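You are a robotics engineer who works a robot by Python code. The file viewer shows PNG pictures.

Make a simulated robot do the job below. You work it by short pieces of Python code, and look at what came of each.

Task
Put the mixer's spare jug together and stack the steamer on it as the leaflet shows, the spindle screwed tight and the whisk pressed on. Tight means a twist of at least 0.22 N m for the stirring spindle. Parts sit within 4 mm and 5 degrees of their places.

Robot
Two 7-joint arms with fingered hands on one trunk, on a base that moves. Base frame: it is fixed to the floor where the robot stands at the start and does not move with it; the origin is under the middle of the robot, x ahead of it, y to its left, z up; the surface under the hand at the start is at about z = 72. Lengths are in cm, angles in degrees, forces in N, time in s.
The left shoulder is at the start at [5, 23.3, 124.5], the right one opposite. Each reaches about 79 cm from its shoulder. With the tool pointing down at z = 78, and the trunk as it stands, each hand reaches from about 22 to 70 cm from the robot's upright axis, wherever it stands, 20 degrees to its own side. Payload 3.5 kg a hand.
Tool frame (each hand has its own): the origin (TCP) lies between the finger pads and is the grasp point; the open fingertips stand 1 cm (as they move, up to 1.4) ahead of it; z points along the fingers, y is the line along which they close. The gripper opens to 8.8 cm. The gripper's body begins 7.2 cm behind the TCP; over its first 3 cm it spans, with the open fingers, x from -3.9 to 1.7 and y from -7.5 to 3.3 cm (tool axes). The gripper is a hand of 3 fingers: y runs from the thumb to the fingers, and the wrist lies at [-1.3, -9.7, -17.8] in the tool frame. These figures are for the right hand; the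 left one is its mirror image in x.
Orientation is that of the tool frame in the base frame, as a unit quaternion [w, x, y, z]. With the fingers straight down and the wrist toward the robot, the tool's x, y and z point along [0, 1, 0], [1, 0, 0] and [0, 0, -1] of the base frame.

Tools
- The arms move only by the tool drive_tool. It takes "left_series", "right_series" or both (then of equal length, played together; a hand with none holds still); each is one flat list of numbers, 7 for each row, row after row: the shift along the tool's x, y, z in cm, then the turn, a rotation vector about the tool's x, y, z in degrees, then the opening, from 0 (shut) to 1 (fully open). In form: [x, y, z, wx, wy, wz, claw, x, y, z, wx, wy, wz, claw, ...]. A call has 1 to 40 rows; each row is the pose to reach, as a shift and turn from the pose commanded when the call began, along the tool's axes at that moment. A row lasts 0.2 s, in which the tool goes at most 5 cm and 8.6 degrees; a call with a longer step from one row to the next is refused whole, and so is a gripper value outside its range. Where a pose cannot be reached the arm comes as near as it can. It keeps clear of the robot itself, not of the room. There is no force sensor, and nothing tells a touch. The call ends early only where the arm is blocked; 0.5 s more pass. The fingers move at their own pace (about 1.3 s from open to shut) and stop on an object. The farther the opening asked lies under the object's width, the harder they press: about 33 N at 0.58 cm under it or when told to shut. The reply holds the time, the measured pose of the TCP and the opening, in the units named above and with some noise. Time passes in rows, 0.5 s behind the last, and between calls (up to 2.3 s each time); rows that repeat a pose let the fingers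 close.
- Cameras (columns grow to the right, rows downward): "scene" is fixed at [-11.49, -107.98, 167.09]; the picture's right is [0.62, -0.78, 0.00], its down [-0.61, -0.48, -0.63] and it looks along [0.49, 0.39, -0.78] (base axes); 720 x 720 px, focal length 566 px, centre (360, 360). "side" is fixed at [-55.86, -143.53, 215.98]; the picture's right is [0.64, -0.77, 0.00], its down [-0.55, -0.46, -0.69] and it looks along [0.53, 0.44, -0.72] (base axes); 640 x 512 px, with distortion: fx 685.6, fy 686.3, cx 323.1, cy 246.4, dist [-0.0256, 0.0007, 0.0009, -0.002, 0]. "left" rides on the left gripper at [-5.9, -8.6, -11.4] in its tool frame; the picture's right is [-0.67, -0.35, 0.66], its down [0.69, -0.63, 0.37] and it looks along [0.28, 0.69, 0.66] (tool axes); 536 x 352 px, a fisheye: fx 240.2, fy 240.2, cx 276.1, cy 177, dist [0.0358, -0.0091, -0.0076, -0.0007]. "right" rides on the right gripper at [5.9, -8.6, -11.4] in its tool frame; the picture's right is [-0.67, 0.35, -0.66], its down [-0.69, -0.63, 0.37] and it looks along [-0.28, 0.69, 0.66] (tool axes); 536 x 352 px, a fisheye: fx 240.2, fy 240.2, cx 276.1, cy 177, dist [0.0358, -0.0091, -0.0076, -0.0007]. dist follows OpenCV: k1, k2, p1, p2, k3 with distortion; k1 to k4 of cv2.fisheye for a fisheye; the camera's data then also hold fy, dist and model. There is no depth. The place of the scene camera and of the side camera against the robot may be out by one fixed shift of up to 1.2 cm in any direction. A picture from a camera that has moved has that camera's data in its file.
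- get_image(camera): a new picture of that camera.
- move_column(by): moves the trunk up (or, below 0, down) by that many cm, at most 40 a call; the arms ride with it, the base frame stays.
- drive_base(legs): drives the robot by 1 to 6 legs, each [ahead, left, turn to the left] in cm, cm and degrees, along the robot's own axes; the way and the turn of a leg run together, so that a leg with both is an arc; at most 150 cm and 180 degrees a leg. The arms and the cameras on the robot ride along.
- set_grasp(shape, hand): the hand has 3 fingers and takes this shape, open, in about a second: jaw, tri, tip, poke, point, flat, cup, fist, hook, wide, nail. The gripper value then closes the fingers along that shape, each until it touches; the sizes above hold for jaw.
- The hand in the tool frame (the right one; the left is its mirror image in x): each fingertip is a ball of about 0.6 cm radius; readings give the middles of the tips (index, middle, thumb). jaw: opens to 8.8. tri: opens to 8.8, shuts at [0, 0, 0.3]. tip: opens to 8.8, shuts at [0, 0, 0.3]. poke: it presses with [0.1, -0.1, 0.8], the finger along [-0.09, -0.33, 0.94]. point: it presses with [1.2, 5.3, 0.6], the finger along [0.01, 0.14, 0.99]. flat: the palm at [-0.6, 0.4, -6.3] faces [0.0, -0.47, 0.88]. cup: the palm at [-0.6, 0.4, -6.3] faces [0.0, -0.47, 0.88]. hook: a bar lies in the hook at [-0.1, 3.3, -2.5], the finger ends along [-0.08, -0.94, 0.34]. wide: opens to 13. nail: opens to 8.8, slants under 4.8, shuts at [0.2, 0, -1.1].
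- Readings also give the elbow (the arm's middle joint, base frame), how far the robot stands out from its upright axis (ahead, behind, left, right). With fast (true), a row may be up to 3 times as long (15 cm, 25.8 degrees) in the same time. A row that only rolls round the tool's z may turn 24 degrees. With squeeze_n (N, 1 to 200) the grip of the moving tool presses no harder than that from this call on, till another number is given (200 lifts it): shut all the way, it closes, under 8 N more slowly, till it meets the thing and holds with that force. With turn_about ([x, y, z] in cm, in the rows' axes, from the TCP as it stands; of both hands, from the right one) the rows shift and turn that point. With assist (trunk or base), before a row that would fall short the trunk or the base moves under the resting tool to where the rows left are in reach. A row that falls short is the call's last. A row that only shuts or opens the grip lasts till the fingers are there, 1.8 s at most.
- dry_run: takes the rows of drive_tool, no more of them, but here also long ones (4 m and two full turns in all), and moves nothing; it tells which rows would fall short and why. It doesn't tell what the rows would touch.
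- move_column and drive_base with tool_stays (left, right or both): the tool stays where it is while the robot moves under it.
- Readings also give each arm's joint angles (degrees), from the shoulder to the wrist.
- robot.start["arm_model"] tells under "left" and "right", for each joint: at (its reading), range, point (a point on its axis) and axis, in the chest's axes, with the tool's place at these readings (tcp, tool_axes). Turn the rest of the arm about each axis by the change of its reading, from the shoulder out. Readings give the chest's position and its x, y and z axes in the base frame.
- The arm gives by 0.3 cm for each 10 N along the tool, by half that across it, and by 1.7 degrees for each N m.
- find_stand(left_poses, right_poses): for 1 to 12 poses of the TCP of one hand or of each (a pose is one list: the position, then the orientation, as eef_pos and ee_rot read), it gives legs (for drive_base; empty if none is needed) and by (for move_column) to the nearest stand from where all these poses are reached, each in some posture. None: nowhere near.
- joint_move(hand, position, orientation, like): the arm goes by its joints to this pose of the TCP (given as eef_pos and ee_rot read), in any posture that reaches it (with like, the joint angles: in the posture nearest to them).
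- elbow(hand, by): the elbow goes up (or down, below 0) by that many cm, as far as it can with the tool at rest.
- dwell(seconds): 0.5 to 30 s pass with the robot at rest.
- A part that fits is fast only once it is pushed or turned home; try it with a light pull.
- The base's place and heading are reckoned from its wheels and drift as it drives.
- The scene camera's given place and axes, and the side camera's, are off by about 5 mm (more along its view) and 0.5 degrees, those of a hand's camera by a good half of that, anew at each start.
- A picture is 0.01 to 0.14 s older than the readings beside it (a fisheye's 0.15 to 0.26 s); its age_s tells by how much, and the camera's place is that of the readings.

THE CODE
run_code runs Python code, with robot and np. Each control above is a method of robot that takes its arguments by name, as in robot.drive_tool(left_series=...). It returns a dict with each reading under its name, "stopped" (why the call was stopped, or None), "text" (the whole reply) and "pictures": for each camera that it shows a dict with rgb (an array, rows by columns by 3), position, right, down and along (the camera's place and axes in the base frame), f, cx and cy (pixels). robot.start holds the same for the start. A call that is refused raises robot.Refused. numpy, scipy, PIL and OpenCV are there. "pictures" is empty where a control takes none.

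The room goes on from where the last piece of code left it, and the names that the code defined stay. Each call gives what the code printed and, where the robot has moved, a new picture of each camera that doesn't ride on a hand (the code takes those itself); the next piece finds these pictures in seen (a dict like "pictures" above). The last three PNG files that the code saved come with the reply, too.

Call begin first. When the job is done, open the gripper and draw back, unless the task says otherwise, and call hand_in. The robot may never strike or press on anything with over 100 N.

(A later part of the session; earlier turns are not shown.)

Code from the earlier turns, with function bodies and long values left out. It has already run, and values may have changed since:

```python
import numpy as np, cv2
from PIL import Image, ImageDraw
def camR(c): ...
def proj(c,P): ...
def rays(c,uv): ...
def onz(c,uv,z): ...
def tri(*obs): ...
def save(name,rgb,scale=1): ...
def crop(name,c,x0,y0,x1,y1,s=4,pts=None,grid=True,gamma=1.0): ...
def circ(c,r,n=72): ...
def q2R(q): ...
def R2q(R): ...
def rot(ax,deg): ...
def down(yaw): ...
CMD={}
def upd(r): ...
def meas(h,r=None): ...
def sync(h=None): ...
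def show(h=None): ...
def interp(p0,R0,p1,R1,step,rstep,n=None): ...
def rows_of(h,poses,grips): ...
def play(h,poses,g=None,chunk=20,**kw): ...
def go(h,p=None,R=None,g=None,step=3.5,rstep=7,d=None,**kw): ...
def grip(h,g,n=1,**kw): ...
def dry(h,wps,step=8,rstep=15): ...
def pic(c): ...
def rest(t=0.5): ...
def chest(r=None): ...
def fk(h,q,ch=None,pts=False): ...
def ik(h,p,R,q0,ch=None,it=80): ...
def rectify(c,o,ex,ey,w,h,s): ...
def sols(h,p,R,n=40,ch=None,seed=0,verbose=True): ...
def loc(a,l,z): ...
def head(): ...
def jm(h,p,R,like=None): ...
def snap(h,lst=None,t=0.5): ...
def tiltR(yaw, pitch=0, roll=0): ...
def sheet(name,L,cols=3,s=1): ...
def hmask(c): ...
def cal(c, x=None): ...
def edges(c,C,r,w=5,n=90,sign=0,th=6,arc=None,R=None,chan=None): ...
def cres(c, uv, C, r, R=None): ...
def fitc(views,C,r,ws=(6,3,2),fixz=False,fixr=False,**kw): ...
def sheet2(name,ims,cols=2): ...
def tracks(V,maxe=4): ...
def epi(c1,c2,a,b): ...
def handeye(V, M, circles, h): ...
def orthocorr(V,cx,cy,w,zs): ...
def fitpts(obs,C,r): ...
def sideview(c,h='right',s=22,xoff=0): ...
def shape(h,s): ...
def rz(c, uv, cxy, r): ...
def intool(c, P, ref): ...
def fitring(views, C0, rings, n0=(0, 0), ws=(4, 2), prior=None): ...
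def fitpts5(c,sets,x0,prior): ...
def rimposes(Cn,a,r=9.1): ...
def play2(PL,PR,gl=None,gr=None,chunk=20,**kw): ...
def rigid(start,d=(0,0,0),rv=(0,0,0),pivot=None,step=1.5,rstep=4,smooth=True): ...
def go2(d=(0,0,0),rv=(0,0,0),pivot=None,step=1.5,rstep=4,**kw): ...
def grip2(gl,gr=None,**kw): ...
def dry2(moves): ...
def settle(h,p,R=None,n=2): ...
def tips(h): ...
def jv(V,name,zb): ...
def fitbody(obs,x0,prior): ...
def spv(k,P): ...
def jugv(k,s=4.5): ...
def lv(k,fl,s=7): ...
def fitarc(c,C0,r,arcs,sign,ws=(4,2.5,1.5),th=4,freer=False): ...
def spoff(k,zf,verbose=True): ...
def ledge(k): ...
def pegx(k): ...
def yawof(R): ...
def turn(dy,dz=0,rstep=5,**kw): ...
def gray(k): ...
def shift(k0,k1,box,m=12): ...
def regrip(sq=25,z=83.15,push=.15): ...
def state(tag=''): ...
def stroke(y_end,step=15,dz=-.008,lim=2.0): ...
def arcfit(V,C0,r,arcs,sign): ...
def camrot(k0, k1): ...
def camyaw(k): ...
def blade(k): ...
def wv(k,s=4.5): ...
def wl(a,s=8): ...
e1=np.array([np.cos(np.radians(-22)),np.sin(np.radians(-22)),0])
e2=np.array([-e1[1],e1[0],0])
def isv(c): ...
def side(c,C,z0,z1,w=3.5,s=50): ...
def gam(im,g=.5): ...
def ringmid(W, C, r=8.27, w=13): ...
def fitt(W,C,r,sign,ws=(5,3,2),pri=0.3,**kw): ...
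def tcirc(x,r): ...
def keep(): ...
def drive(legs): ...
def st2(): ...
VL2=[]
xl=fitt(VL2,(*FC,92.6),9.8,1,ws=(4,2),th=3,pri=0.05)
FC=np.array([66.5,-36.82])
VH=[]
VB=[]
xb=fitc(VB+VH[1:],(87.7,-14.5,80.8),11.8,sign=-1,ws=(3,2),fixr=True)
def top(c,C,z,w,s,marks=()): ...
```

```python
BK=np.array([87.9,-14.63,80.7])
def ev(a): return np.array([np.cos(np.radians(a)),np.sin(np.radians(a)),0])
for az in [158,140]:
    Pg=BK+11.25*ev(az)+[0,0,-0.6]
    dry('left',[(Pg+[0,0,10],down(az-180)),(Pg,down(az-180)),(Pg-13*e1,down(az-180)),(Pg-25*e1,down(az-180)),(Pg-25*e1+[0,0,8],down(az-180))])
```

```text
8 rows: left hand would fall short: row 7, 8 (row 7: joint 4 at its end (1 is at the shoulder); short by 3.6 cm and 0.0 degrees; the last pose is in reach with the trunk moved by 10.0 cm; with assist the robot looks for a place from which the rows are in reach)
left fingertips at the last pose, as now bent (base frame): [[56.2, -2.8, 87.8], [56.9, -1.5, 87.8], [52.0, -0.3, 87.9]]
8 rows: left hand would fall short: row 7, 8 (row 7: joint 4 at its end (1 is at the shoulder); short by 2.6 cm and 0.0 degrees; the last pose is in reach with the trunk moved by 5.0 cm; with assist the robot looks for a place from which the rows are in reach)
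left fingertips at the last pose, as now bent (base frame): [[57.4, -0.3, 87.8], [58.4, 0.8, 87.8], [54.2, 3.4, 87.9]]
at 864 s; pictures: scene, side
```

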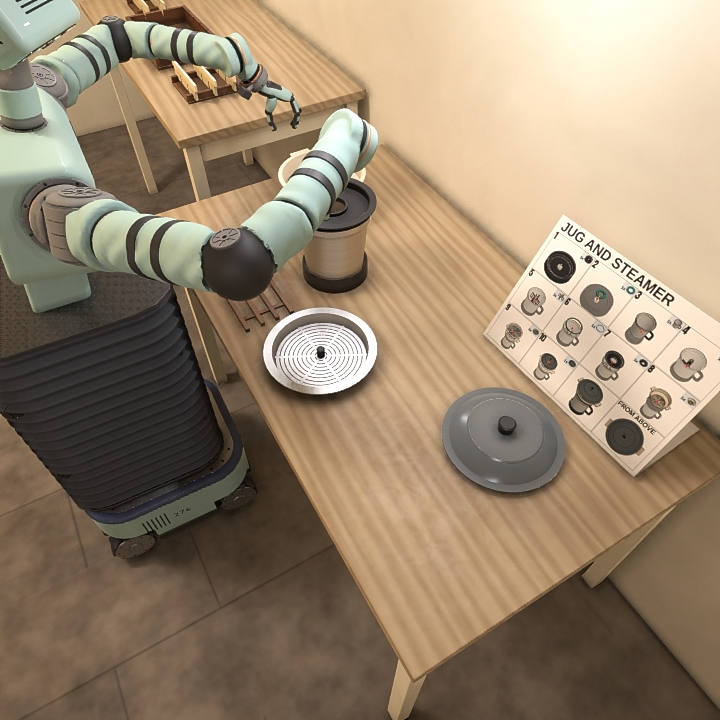

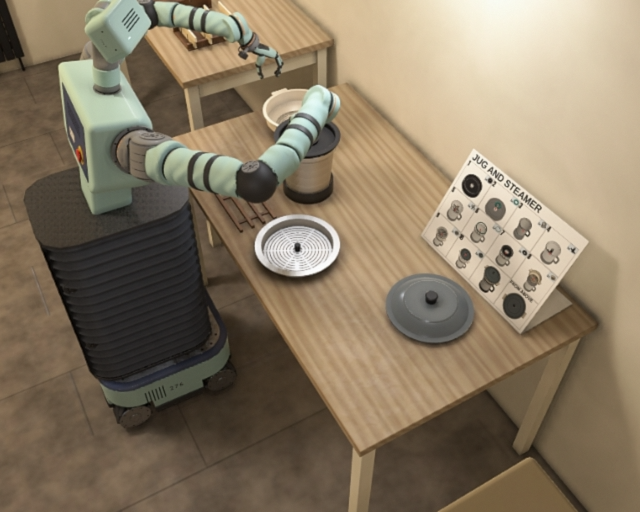

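```python
r=upd(robot.move_column(by=11,tool_stays='both')); print(r['chest position'],r['stopped']); show()
az=158; Pg=BK+11.25*ev(az)+[0,0,-0.6]
dry('left',[(Pg+[0,0,10],down(az-180)),(Pg,down(az-180)),(Pg-13*e1,down(az-180)),(Pg-25*e1,down(az-180)),(Pg-25*e1+[0,0,4],down(az-180))])
```

```text
[16.87, -6.2, 123.71] None
left p [82.   -8.23 93.78] err [ 0.   -0.23 -0.22] rerr [0.1  0.06 0.1 ] gap 3.54 q [62.6, 56.2, -67.7, 85.6, 68.2, -58.7, 63.2] elb [59.49, 22.11, 118.22]
right p [ 51.58 -46.8  103.3 ] err [0.3  0.08 0.14] rerr [0.16 0.2  0.02] gap 3.63 q [70.9, 72.1, -70.2, 93.2, 145.4, -73.6, -44.7] elb [20.14, -59.37, 125.38]
8 rows: every row is in reach
left fingertips at the last pose, as now bent (base frame): [[56.2, -2.8, 83.7], [56.8, -1.5, 83.7], [51.9, -0.3, 83.8]]
at 867 s; pictures: scene, side
```

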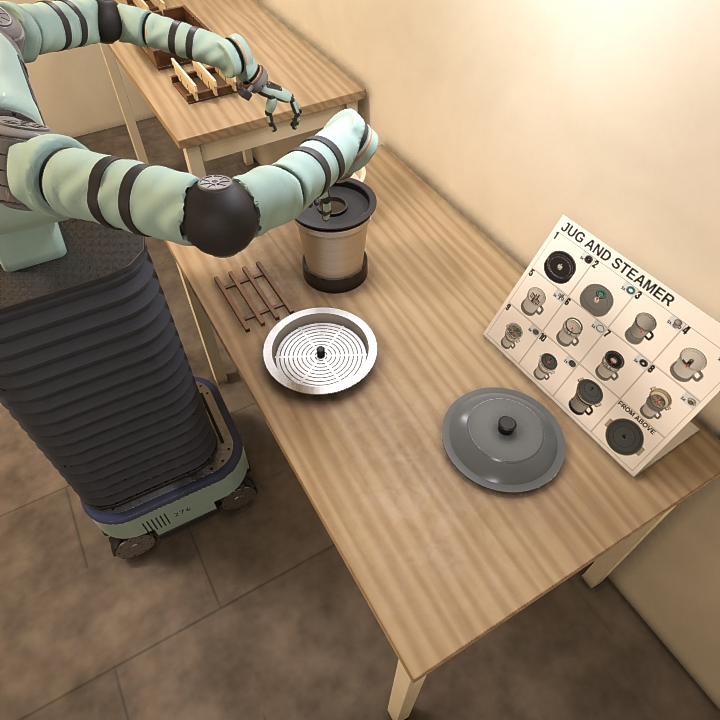

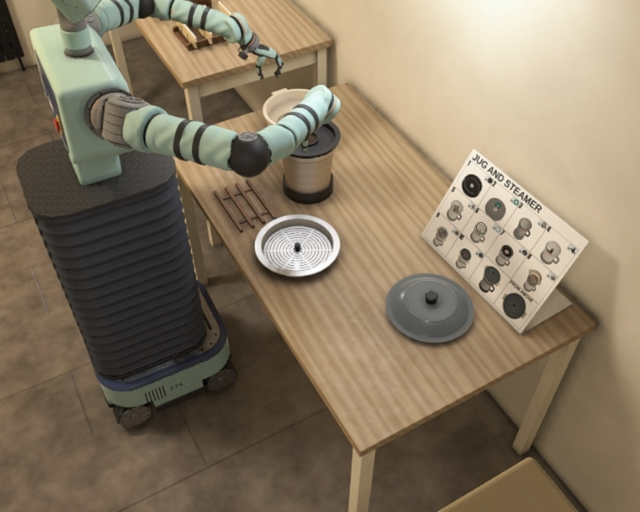

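```python
go('left',Pg+[0,0,10],down(-22)); VB2=[]; snap('left',VB2)
go('left',Pg+[0,0,3]); settle('left',Pg+[0,0,3],down(-22)); snap('left',VB2); show('left')
xb=fitc(VB+VB2,BK,11.8,sign=-1,ws=(3,2))
t=tips('left'); t2=t.copy(); t2[:,2]=80
save('a.png',np.vstack([np.array(crop(None,cal(c),0,0,536,352,1.8,pts=[circ(xb[:3],xb[3]),circ(xb[:3],10.7),t2],grid=False)) for c in VB2]))
```

```text
left p [ 77.47 -10.52  83.18] err [-0.02 -0.22  0.14] rerr [-0.19  0.28  0.24] gap 3.54 q [53.2, 45.1, -70.1, 82.4, 47.3, -60.3, 84.3] elb [58.07, 19.08, 111.21]
circle [ 87.82 -14.62  80.82  11.71] n [50, 46, 64, 53, 48] med 0.3
at 871 s; pictures: scene, side, a.png
```

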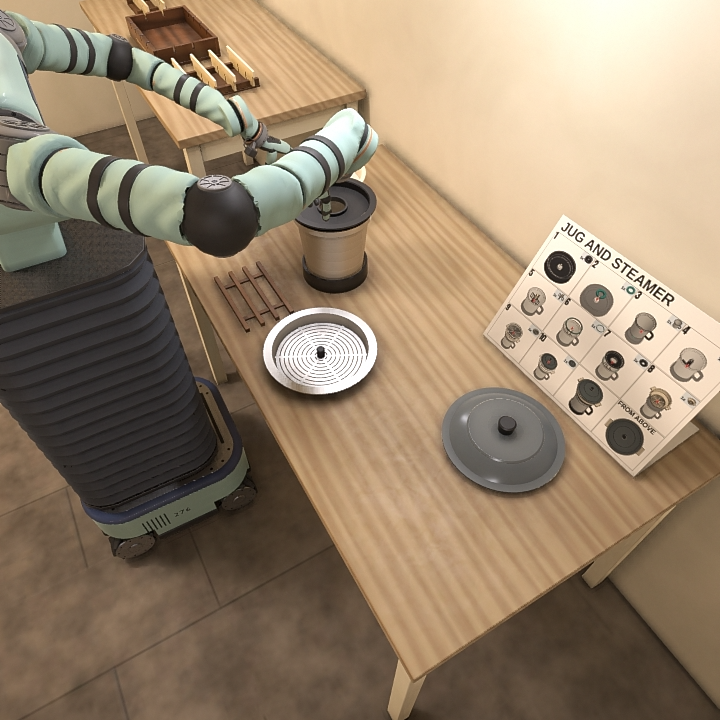

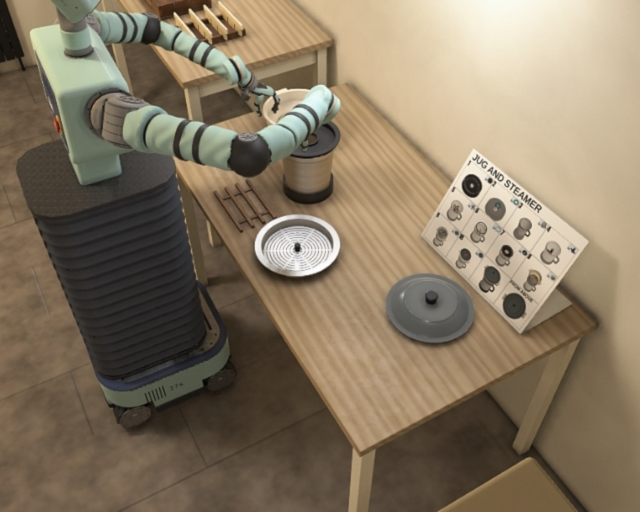

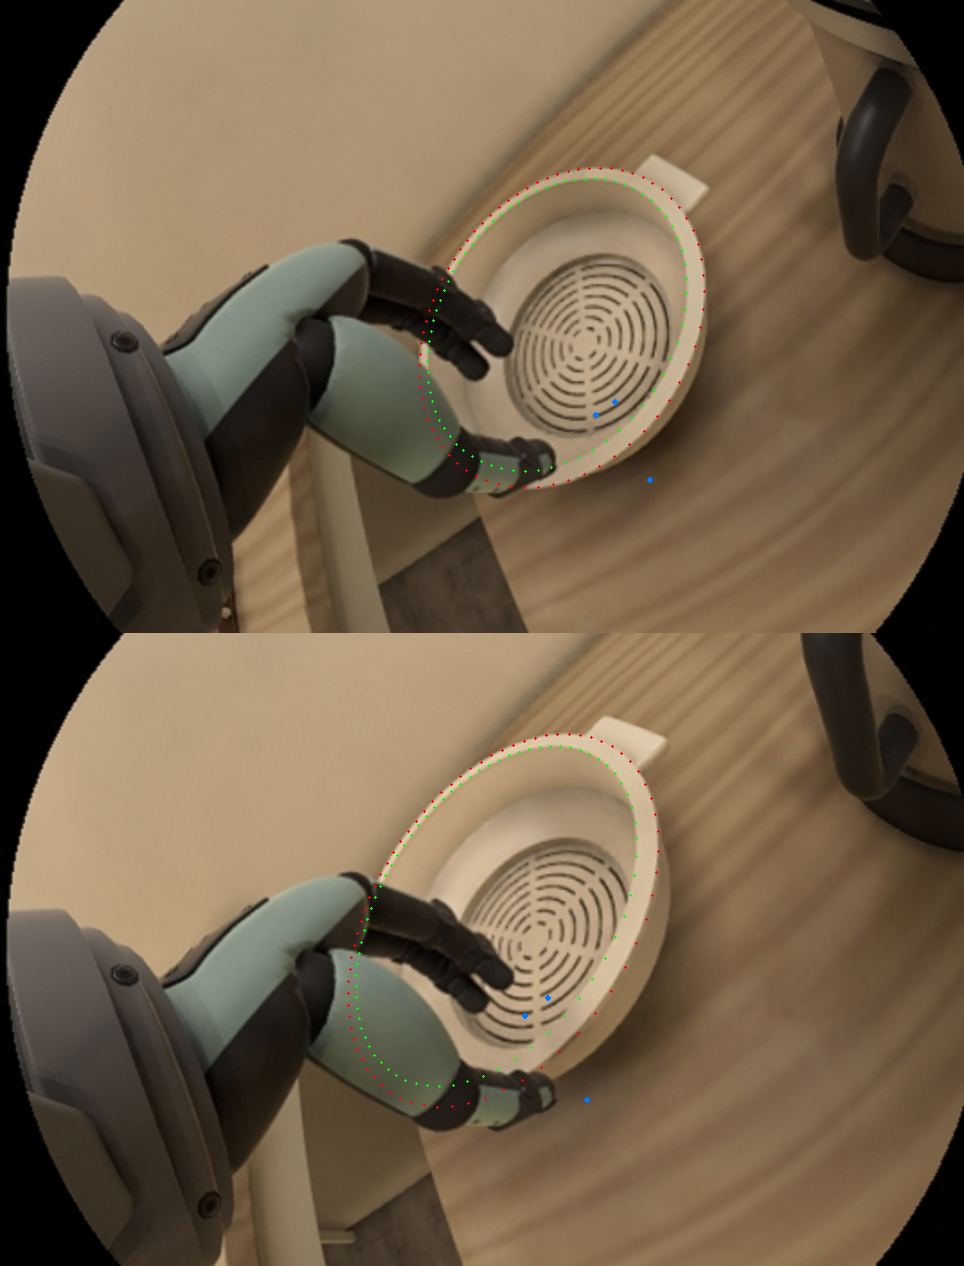

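```python
go('left',d=(0,0,-2.5),step=.8); grip('left',0,squeeze_n=12); rest(); show('left'); print(tips('left'))
go('left',d=-7*e1+2.2*e2+np.array([0,0,.05]),step=.7); c=snap('left'); show('left')
xb=fitc([c],BK-7*e1+2.2*e2,11.75,sign=-1,ws=(6,3,2),fixr=True,fixz=True)
save('a.png',np.array(crop(None,cal(c),0,0,536,352,1.8,pts=[circ(xb[:3],xb[3]),circ(xb[:3],10.7)],grid=False)))
```

```text
left p [ 77.42 -10.54  80.58] err [-0.07 -0.24  0.04] rerr [-0.13  0.19  0.14] gap 0.38 q [51.5, 42.4, -70.5, 78.2, 44.0, -56.9, 83.6] elb [57.47, 18.75, 109.77]
[[ 77.67 -11.46  80.11]
 [ 78.39 -10.04  80.23]
 [ 76.46 -10.15  80.38]]
left p [71.79 -5.85 80.7 ] err [-0.03 -0.22  0.11] rerr [-0.29  0.22  0.3 ] gap 0.38 q [43.3, 51.7, -69.5, 96.2, 37.9, -63.0, 92.9] elb [55.53, 24.51, 109.79]
circle [ 81.96 -10.1   80.7   11.75] n [50] med 0.1
at 878 s; pictures: scene, side, a.png
```

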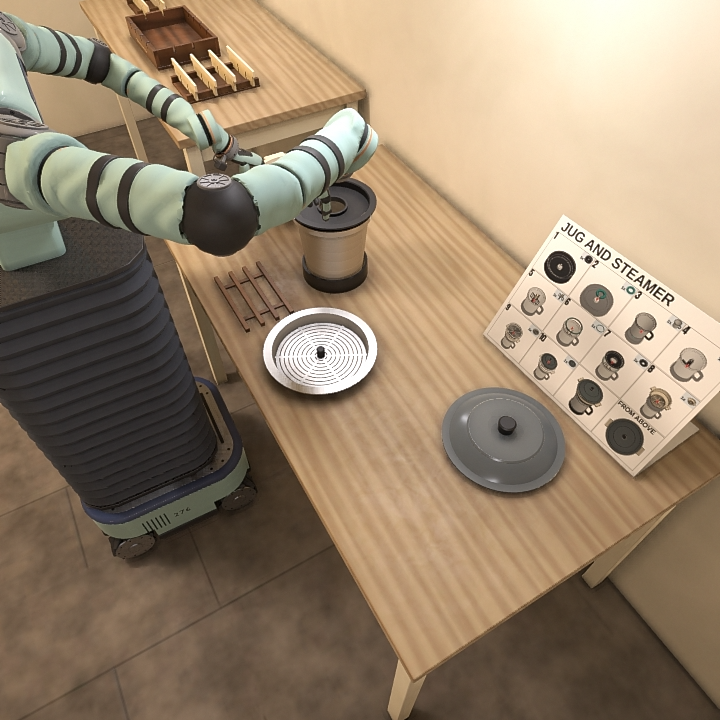

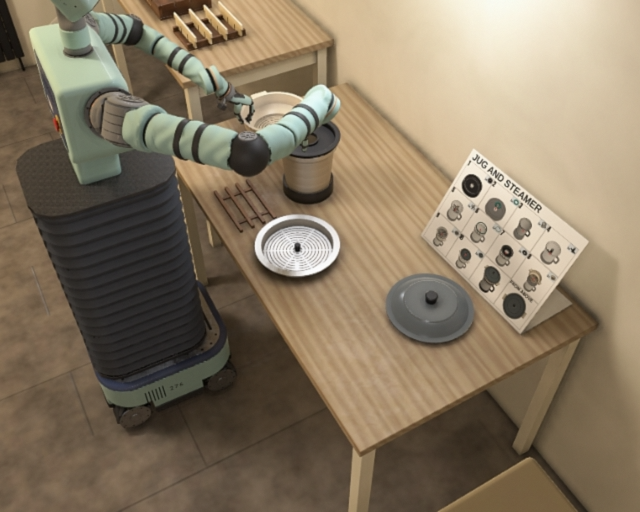

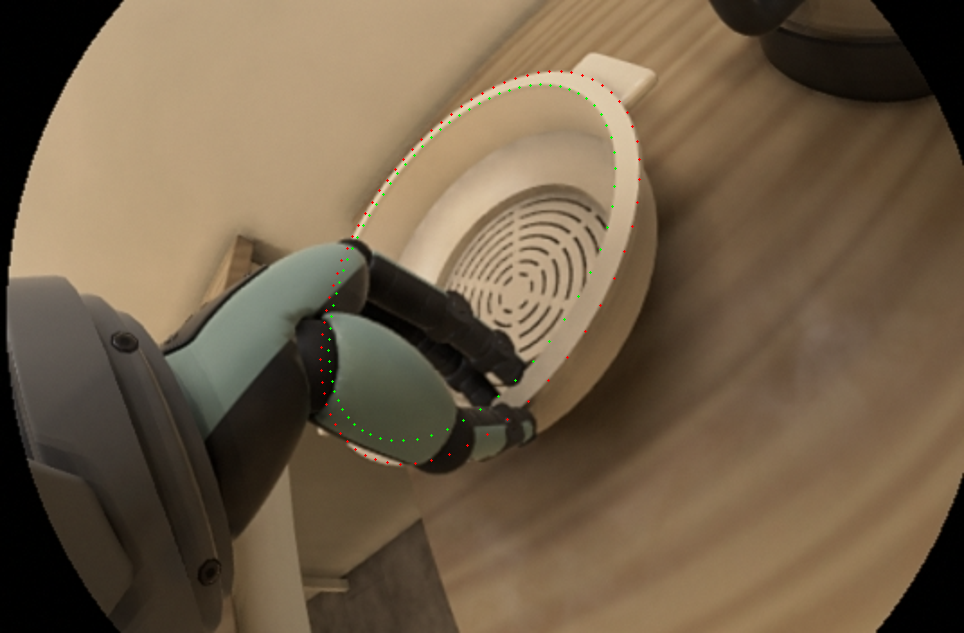

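```python
go('left',d=-12*e1,step=1); go('left',d=-6*e1-1.5*e2,step=1); rest(); grip('left',.4); rest(); go('left',d=(0,0,4),step=1.5); VB3=[]; snap('left',VB3)
B0=BK-25*e1+0.7*e2
go('left',B0+[0,0,12]-3*e1+3*e2,down(-60)); snap('left',VB3)
go('left',B0+[0,0,12]+8*e2,down(-105)); snap('left',VB3); show('left')
xb=fitc(VB3,B0,11.75,sign=-1,ws=(8,3,2),fixr=True)
save('a.png',np.hstack([top(c,xb,80.0,16,18,(60,70,80,240,250,260)) for c in VB3]))
```

```text
left p [67.84  2.55 92.82] err [-0.14 -0.25  0.12] rerr [-0.17  0.48  0.18] gap 3.34 q [56.7, 77.8, -76.3, 98.0, 138.2, -52.3, -57.7] elb [55.51, 31.4, 123.44]
circle [64.82 -4.25 80.58 11.75] n [50, 65, 51] med 0.29
at 891 s; pictures: scene, side, a.png
```

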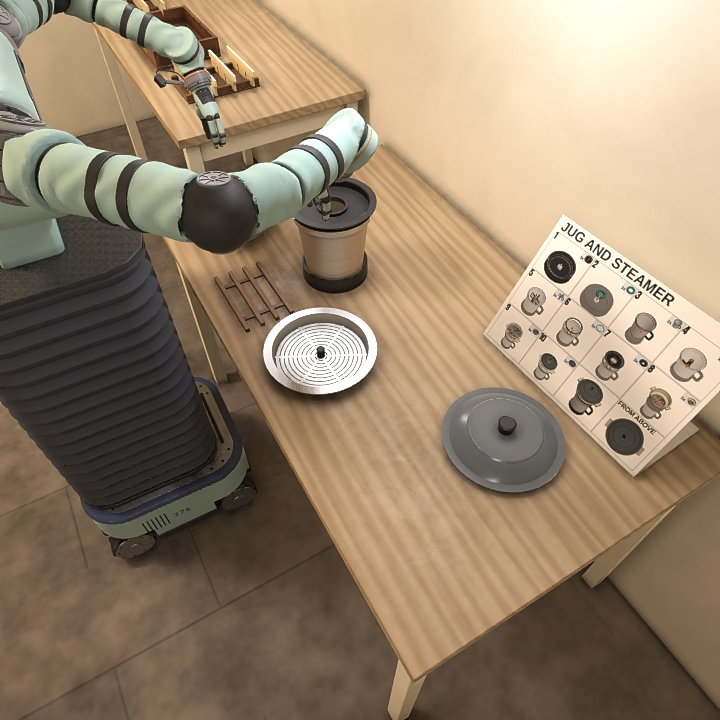

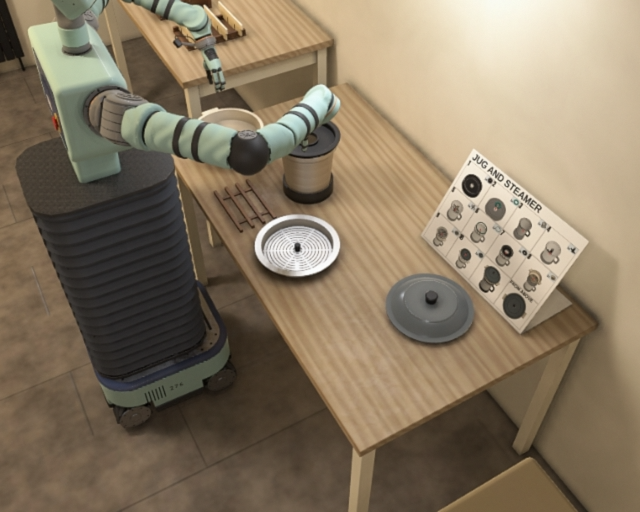

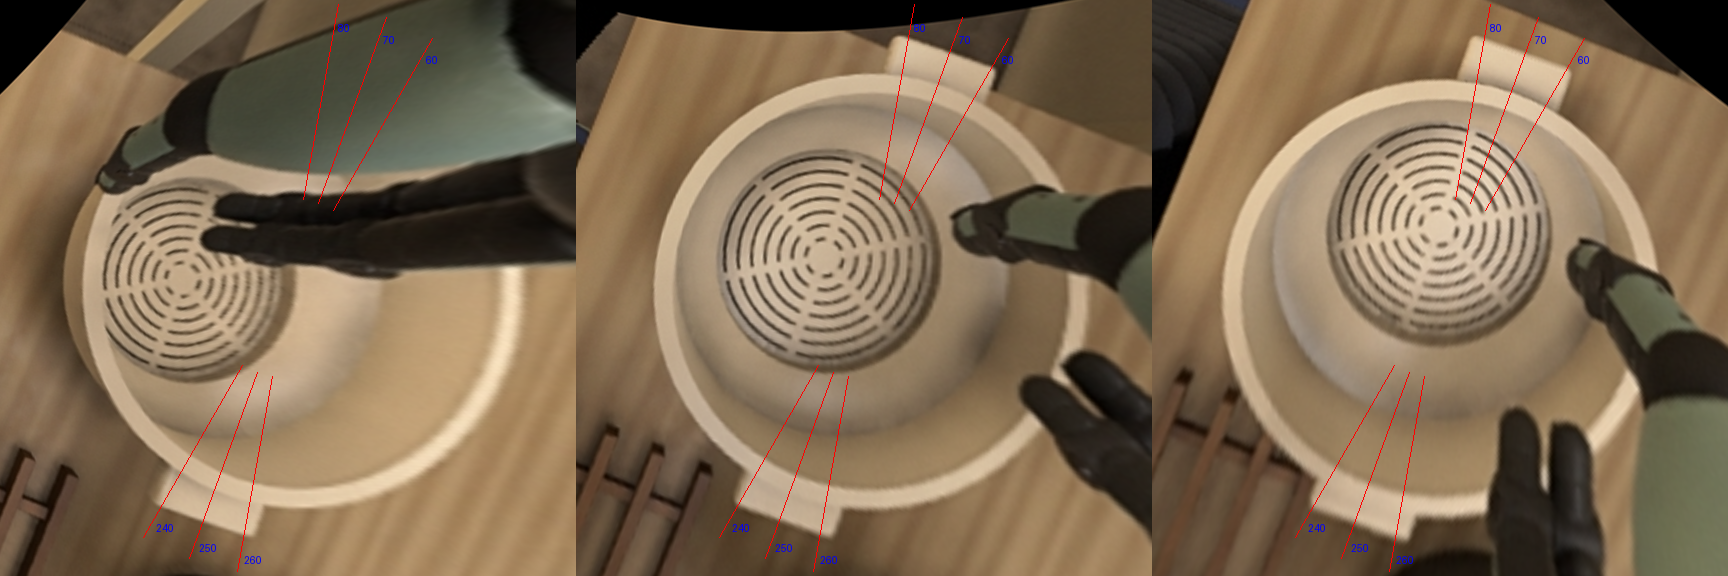

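```python
BK=np.array([64.82,-4.25,79.85]); azb=71
(pl,Rl),(pr,Rr)=rimposes(BK,azb,12.2)
(ql,Ql),(qr,Qr)=rimposes(np.r_[FC,99],74.7,12.2)
dry('left',[(pl+[0,0,10],Rl),(pl,Rl),(pl+[0,0,12],Rl),(pl+[0,0,24],Rl),(ql+[0,0,5],Ql),(ql,Ql)])
dry('right',[((52,-28,103),Rr),(pr+[0,0,20],Rr),(pr,Rr),(pr+[0,0,12],Rr),(pr+[0,0,24],Rr),(qr+[0,0,5],Qr),(qr,Qr)])
```

```text
13 rows: every row is in reach
left fingertips at the last pose, as now bent (base frame): [[68.4, -27.2, 98.6], [69.7, -27.7, 98.7], [70.4, -22.8, 98.7]]
18 rows: every row is in reach
right fingertips at the last pose, as now bent (base frame): [[63.5, -46.0, 98.9], [64.8, -46.2, 98.9], [63.0, -50.9, 98.9]]
at 891 s; pictures: scene, side
```

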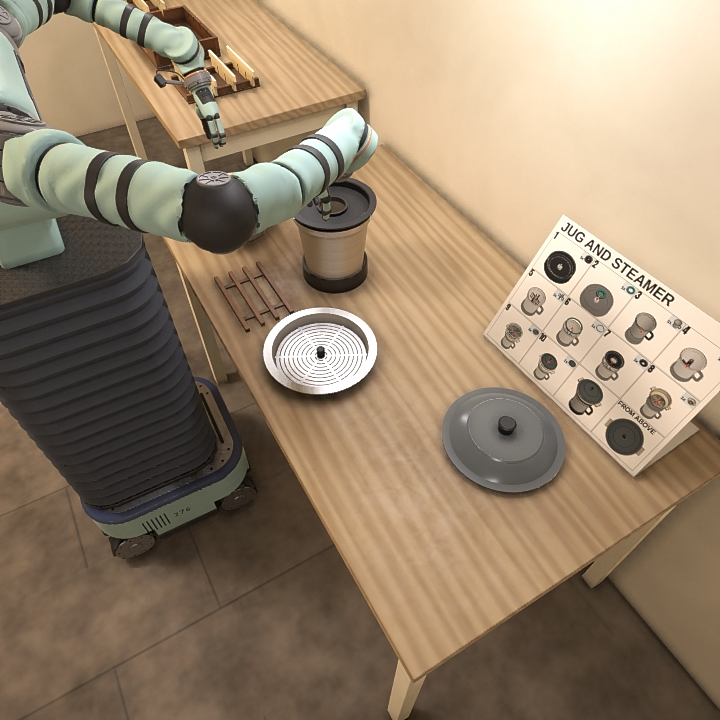

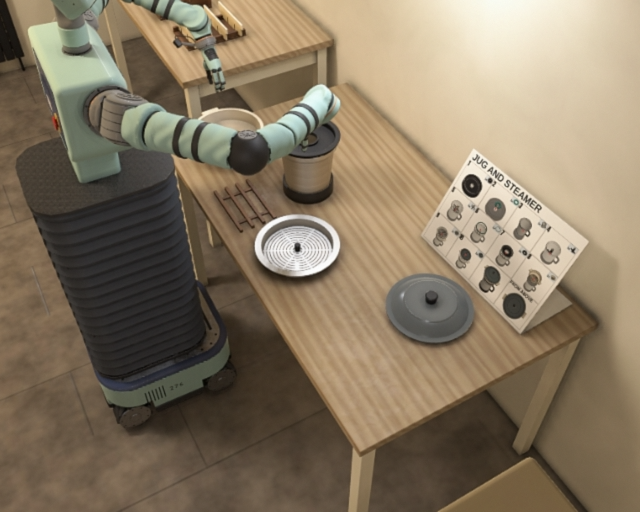

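```python
BK=np.array([64.82,-4.25,80.6]); azg=48
(pl,Rl),(pr,Rr)=rimposes(BK,azg,11.2)
(ql,Ql),(qr,Qr)=rimposes(np.r_[FC,99],azg+3.7,11.2)
dry('left',[(pl+[0,0,10],Rl),(pl,Rl),(pl+[0,0,12],Rl),(pl+[0,0,24],Rl),(ql+[0,0,5],Ql),(ql,Ql)])
r=dry('right',[((50,-28,103),Rr),(pr+[0,0,20],Rr),(pr,Rr),(pr+[0,0,12],Rr),(pr+[0,0,24],Rr),(qr+[0,0,5],Qr),(qr,Qr)])
```

```text
14 rows: left hand would fall short: row 13, 14 (row 13: the arm is stretched; short by 1.6 cm and 0.0 degrees; the last pose is in reach with the trunk moved by -5.0 cm; with assist the robot looks for a place from which the rows are in reach)
left fingertips at the last pose, as now bent (base frame): [[71.5, -29.6, 98.6], [72.5, -30.5, 98.7], [75.0, -26.2, 98.7]]
19 rows: every row is in reach
right fingertips at the last pose, as now bent (base frame): [[60.7, -43.2, 98.9], [61.9, -44.0, 98.9], [58.3, -47.5, 98.9]]
at 891 s; pictures: scene, side
```

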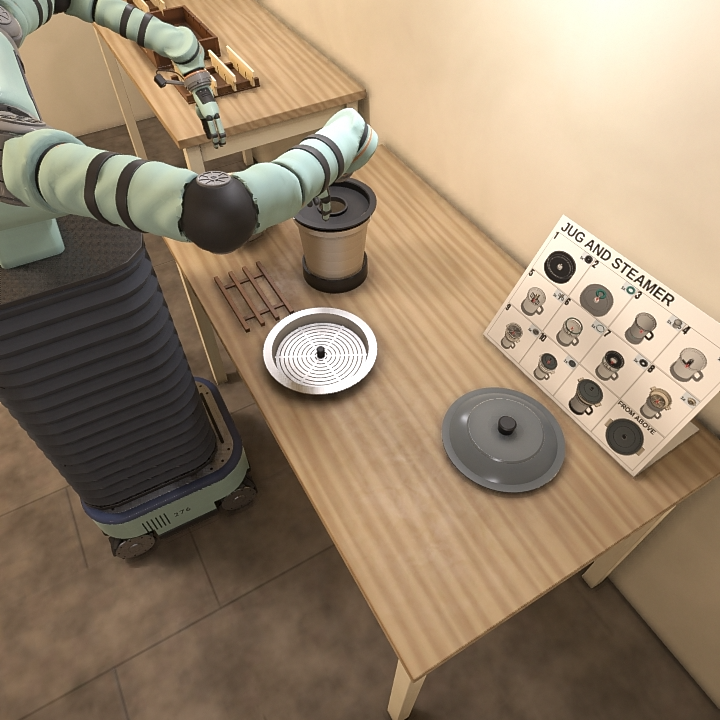

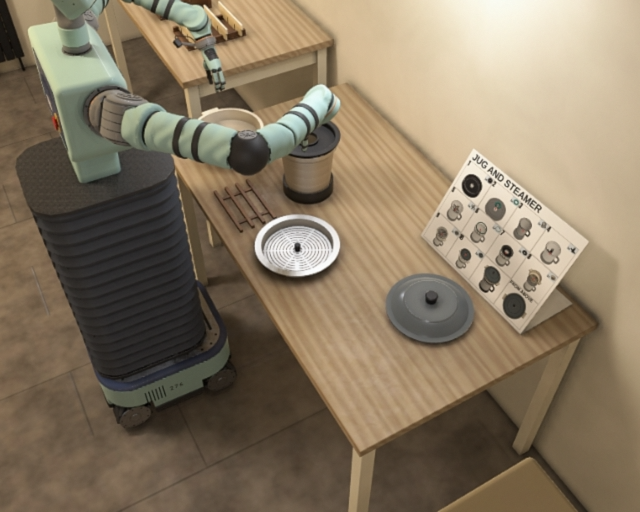

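```python
r=upd(robot.move_column(by=-11,tool_stays='both')); print(r['chest position'],r['stopped']); show()
dry('left',[(pl+[0,0,10],Rl),(pl,Rl),(pl+[0,0,12],Rl),(pl+[0,0,24],Rl),(ql+[0,0,5],Ql),(ql,Ql)])
r=dry('right',[((50,-28,103),Rr),(pr+[0,0,20],Rr),(pr,Rr),(pr+[0,0,12],Rr),(pr+[0,0,24],Rr),(qr+[0,0,5],Qr),(qr,Qr)])
```

```text
[19.64, -7.41, 113.47] None
left p [67.84  2.66 92.81] err [-0.14 -0.14  0.11] rerr [-0.11  0.01  0.07] gap 3.34 q [70.6, 94.5, -72.1, 113.2, 144.6, -59.5, -46.6] elb [54.75, 33.78, 118.85]
right p [ 51.42 -46.67 103.53] err [0.14 0.21 0.37] rerr [ 0.11 -0.02  0.02] gap 3.63 q [85.5, 82.7, -65.9, 101.1, 154.5, -83.2, -32.6] elb [20.3, -60.81, 119.9]
14 rows: left hand would fall short: row 8, 9 (row 8: joint 5 at its end (1 is at the shoulder); short by 3.7 cm and 0.0 degrees; another posture of the arm reaches the last pose; with assist the robot looks for a place from which the rows are in reach)
left fingertips at the last pose, as now bent (base frame): [[71.5, -29.6, 98.6], [72.5, -30.5, 98.7], [75.0, -26.3, 98.7]]
19 rows: every row is in reach
right fingertips at the last pose, as now bent (base frame): [[60.7, -43.2, 98.9], [61.9, -44.0, 98.9], [58.3, -47.5, 98.9]]
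at 893 s; pictures: scene, side
```

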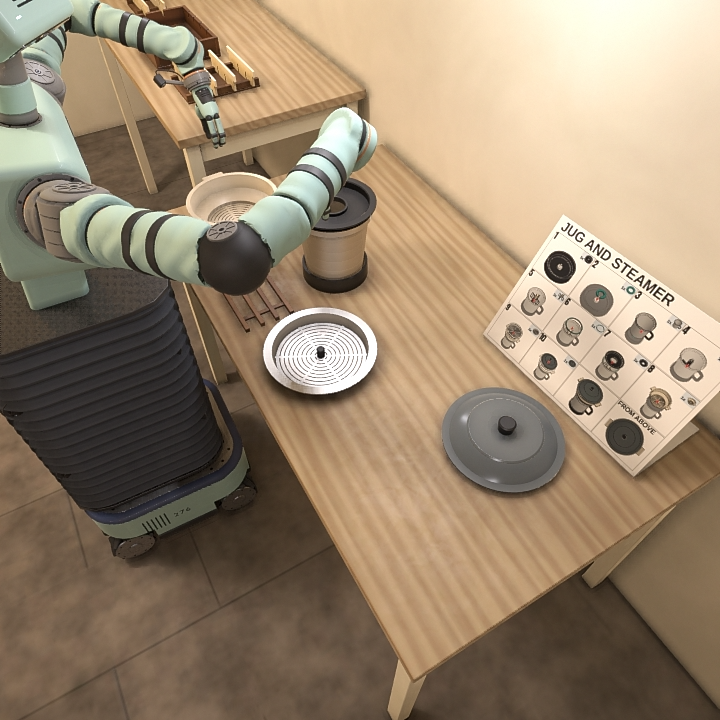

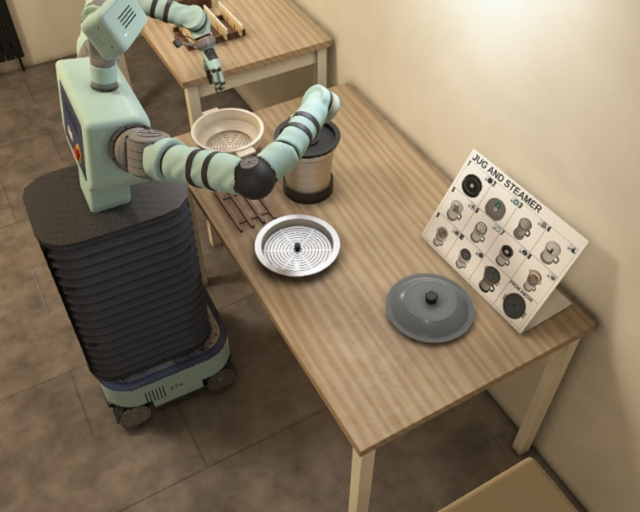

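```python
r=upd(robot.elbow(hand='left',by=-12)); show('left')
r=dry('left',[(pl+[0,0,10],Rl),(pl,Rl),(pl+[0,0,12],Rl),(pl+[0,0,24],Rl),(ql+[0,0,5],Ql),(ql,Ql)])
```

```text
left p [67.96  2.65 92.75] err [-0.02 -0.15  0.05] rerr [0.01 0.11 0.07] gap 3.34 q [30.7, 74.9, -15.0, 111.4, 133.1, -88.9, -22.5] elb [53.84, 33.97, 106.29]
14 rows: left hand would fall short: row 8, 9 (row 8: joint 5 at its end (1 is at the shoulder); short by 3.7 cm and 0.0 degrees; another posture of the arm reaches the last pose; with assist the robot looks for a place from which the rows are in reach)
left fingertips at the last pose, as now bent (base frame): [[71.5, -29.6, 98.6], [72.5, -30.5, 98.7], [75.0, -26.3, 98.7]]
at 895 s; pictures: scene, side
```

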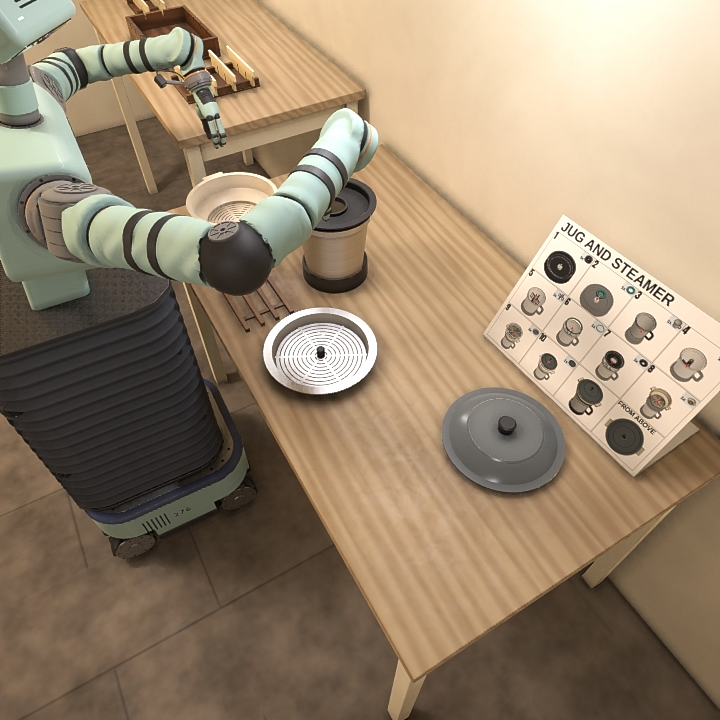

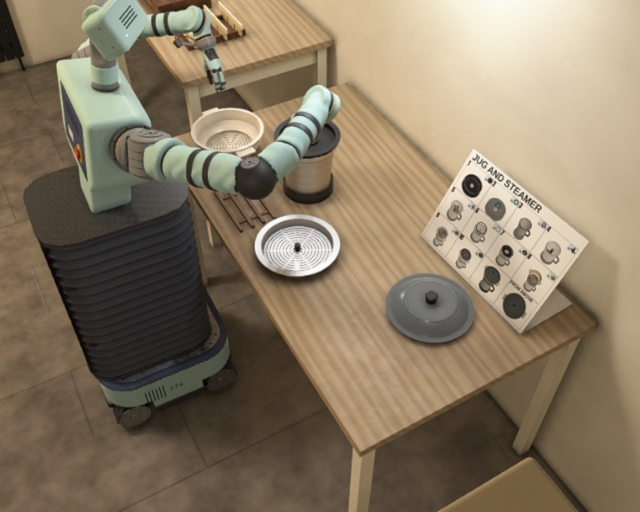

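```python
m1=np.array([0,0,8]); m2=m1-4*e1-10*e2+[0,0,4]; m3=m2+[0,0,12]
r=dry('left',[(pl+[0,0,10],Rl),(pl,Rl),(pl+m1,Rl),(pl+m2,Rl),(pl+m3,Rl),(ql+[0,0,5],Ql),(ql,Ql)],step=5)
r=dry('right',[((50,-28,103),Rr),(pr+[0,0,20],Rr),(pr,Rr),(pr+m1,Rr),(pr+m2,Rr),(pr+m3,Rr),(qr+[0,0,5],Qr),(qr,Qr)],step=5)
```

```text
19 rows: every row is in reach
left fingertips at the last pose, as now bent (base frame): [[71.5, -29.6, 98.6], [72.5, -30.5, 98.7], [75.0, -26.3, 98.7]]
27 rows: every row is in reach
right fingertips at the last pose, as now bent (base frame): [[60.7, -43.2, 98.9], [61.9, -44.0, 98.9], [58.3, -47.5, 98.9]]
at 895 s; pictures: scene, side
```

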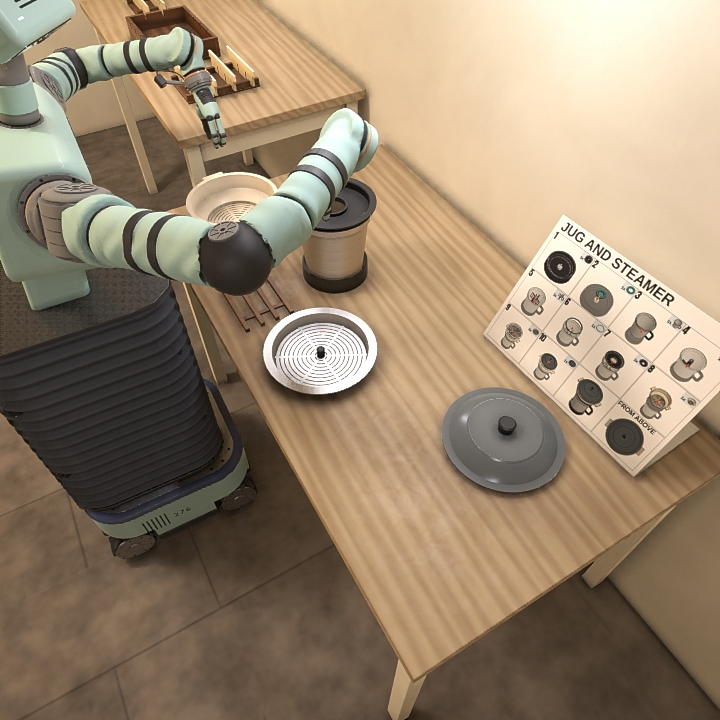

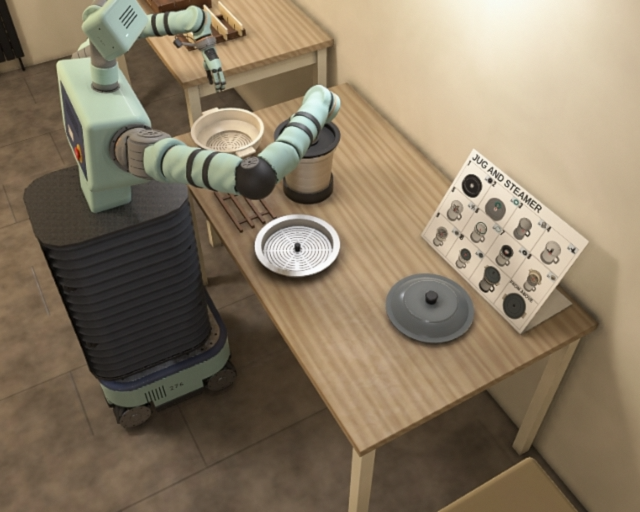

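```python
go('left',pl+[0,0,10],Rl,g=.33); go('right',(50,-28,103),Rr,g=.33); go('right',pr+[0,0,20]); go('right',pr+[0,0,10]); VB4=[]; snap('left',VB4); snap('right',VB4)
go2(d=(0,0,-7),step=2); settle('left',pl+[0,0,3],Rl); settle('right',pr+[0,0,3],Rr); snap('left',VB4); snap('right',VB4); show()
xb=fitc(VB3+VB4,(*BK[:2],80.7),11.75,sign=-1,ws=(4,2))
ims=[]
for c in VB4[2:]:
    t=tips(c['h']); t2=t.copy(); t2[:,2]=80.3
    ims.append(np.array(crop(None,cal(c),0,0,536,352,1.7,pts=[circ(xb[:3],xb[3]),circ(xb[:3],10.7),t,t2],grid=False)))
save('a.png',np.vstack(ims))
```

```text
left p [72.19  3.86 83.56] err [-0.1  -0.27  0.  ] rerr [ 0.02  0.36 -0.23] gap 2.74 q [40.3, 60.9, -26.8, 85.7, 139.7, -112.0, -50.1] elb [56.98, 28.26, 101.25]
right p [ 57.41 -12.47  83.58] err [0.38 0.26 0.34] rerr [ 0.36 -0.02  0.13] gap 3.04 q [87.1, 29.2, -88.0, 107.9, 67.0, -51.6, 52.1] elb [41.14, -46.45, 109.14]
circle [64.76 -4.3  80.6  11.73] n [50, 65, 52, 51, 47, 53, 49] med 0.27
at 909 s; pictures: scene, side, a.png
```

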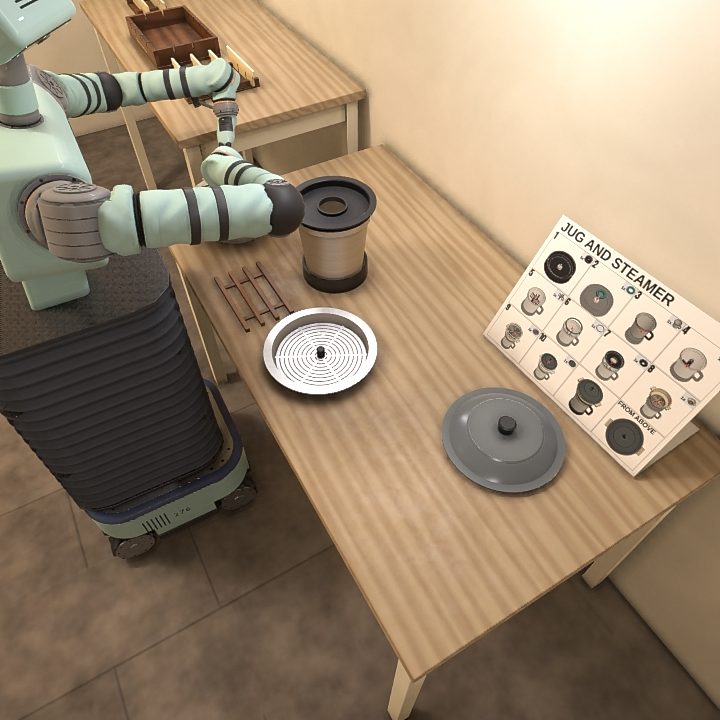

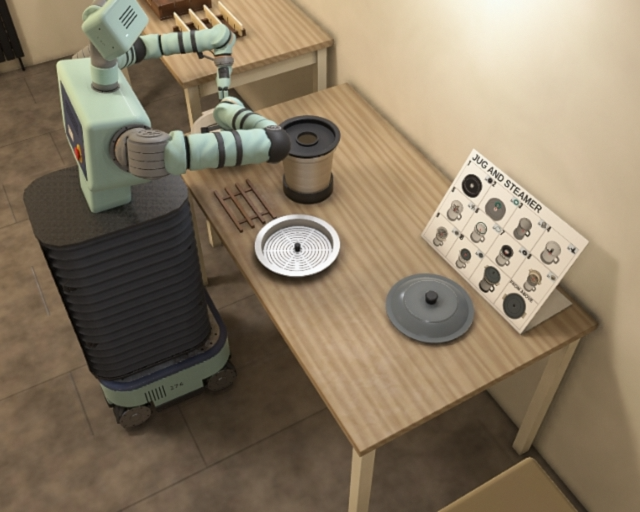

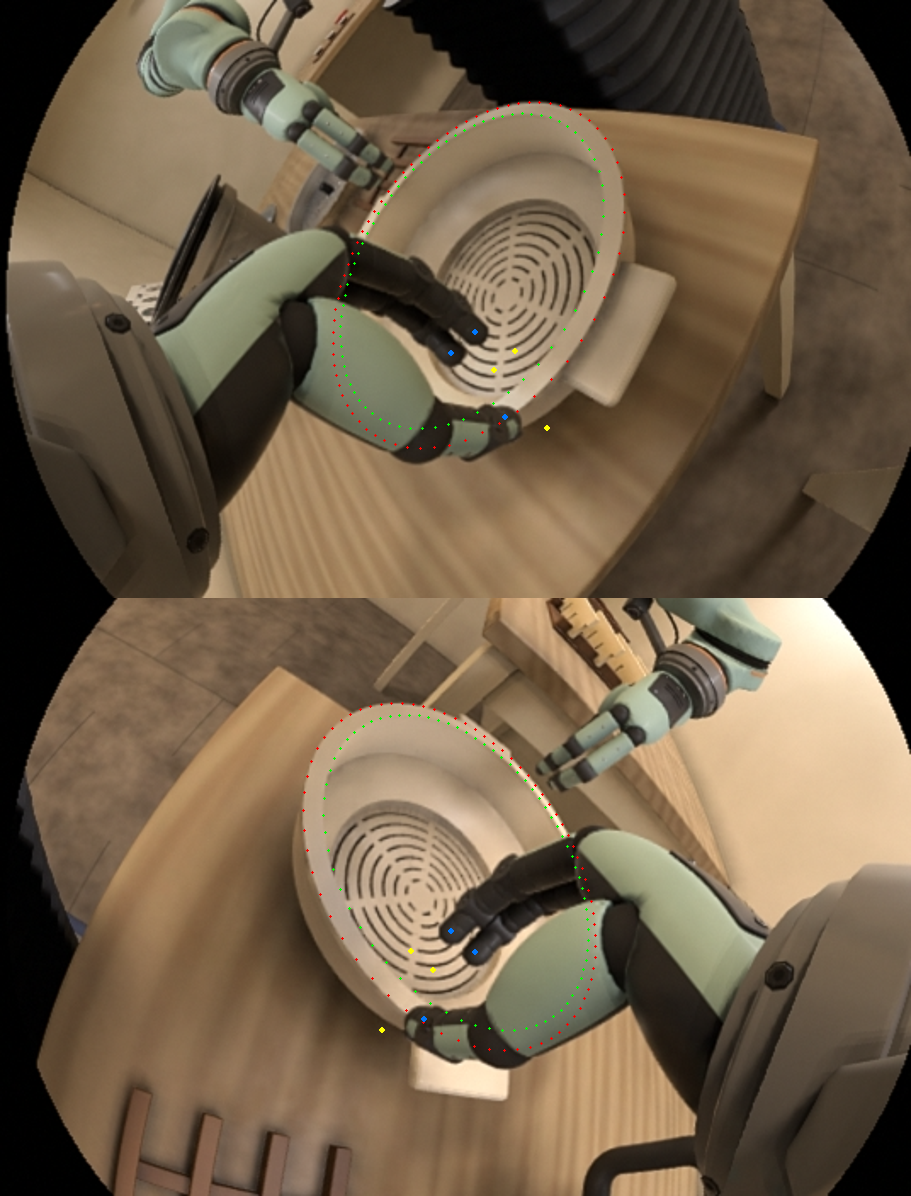

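```python
go('right',d=(-.12,-.15,0)); go2(d=(0,0,-3.15),step=.8); rest(); show()
mid=(CMD['left'][0]+CMD['right'][0])/2
dry2([(m1,(0,0,0)),(m2-m1,(0,0,0)),(m3-m2,(0,0,0)),(np.r_[FC-(mid+m3)[:2],0],(0,0,3.7)),((0,0,-6),(0,0,0))])
grip2(0,squeeze_n=20); rest(); show(); W0=[]; snap('left',W0); snap('right',W0); mid0=(meas('left')[0]+meas('right')[0])/2
go2(d=(0,0,3),step=.6); W=[]; snap('left',W); snap('right',W); show(); mid=(meas('left')[0]+meas('right')[0])/2
x0=fitt(W0,(*BK[:2],80.65),11.75,-1,pri=.05); x1=fitt(W,(*BK[:2],83.65),11.75,-1,pri=.05); print(mid0,mid)
save('a.png',np.vstack([np.array(crop(None,cal(c),0,0,536,352,1.7,pts=[tcirc(x1,11.75)],grid=False)) for c in W]))
```

```text
left p [72.09  3.95 80.5 ] err [-0.2  -0.18  0.09] rerr [ 0.02  0.36 -0.23] gap 2.74 q [37.9, 57.2, -25.7, 83.2, 135.4, -111.5, -53.0] elb [56.66, 27.28, 99.33]
right p [ 57.23 -12.7   80.46] err [0.32 0.18 0.37] rerr [ 0.36 -0.02  0.13] gap 3.04 q [83.1, 27.9, -89.3, 105.4, 62.7, -49.9, 50.9] elb [41.09, -46.29, 106.52]
16 every row is in reach
left fingertips at the last pose, as now bent (base frame): [[71.8, -29.2, 98.0], [72.9, -30.0, 98.1], [74.9, -26.4, 98.2]]
right fingertips at the last pose, as now bent (base frame): [[60.3, -43.7, 98.0], [61.4, -44.5, 98.0], [58.3, -47.3, 98.1]]
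left p [72.14  4.05 80.41] err [-0.15 -0.08  0.  ] rerr [0.06 0.47 0.13] gap 0.01 q [37.9, 57.3, -25.6, 83.2, 135.4, -111.4, -52.9] elb [56.49, 27.44, 99.27]
right p [ 57.23 -12.67  80.45] err [0.32 0.21 0.36] rerr [ 0.36 -0.02  0.24] gap 0.55 q [83.1, 27.9, -89.3, 105.4, 62.6, -49.9, 50.9] elb [41.09, -46.29, 106.52]
left p [72.33  3.94 83.39] err [ 0.04 -0.19 -0.02] rerr [ 0.17  0.43 -0.12] gap 0.01 q [40.1, 60.2, -26.0, 85.5, 139.4, -112.7, -49.6] elb [56.92, 27.78, 100.6]
right p [ 57.09 -12.66  83.41] err [0.18 0.22 0.32] rerr [ 0.36 -0.02  0.24] gap 0.52 q [86.6, 29.5, -87.9, 108.4, 66.6, -51.9, 52.1] elb [41.19, -46.97, 108.36]
tilted circle [64.68 -4.23 80.65  0.25 -0.22] [47, 47] 0.26
tilted circle [64.9  -4.45 83.59 -0.98 -1.14] [47, 48] 0.27
[64.69 -4.32 80.43] [64.71 -4.36 83.4 ]
at 918 s; pictures: scene, side, a.png
```

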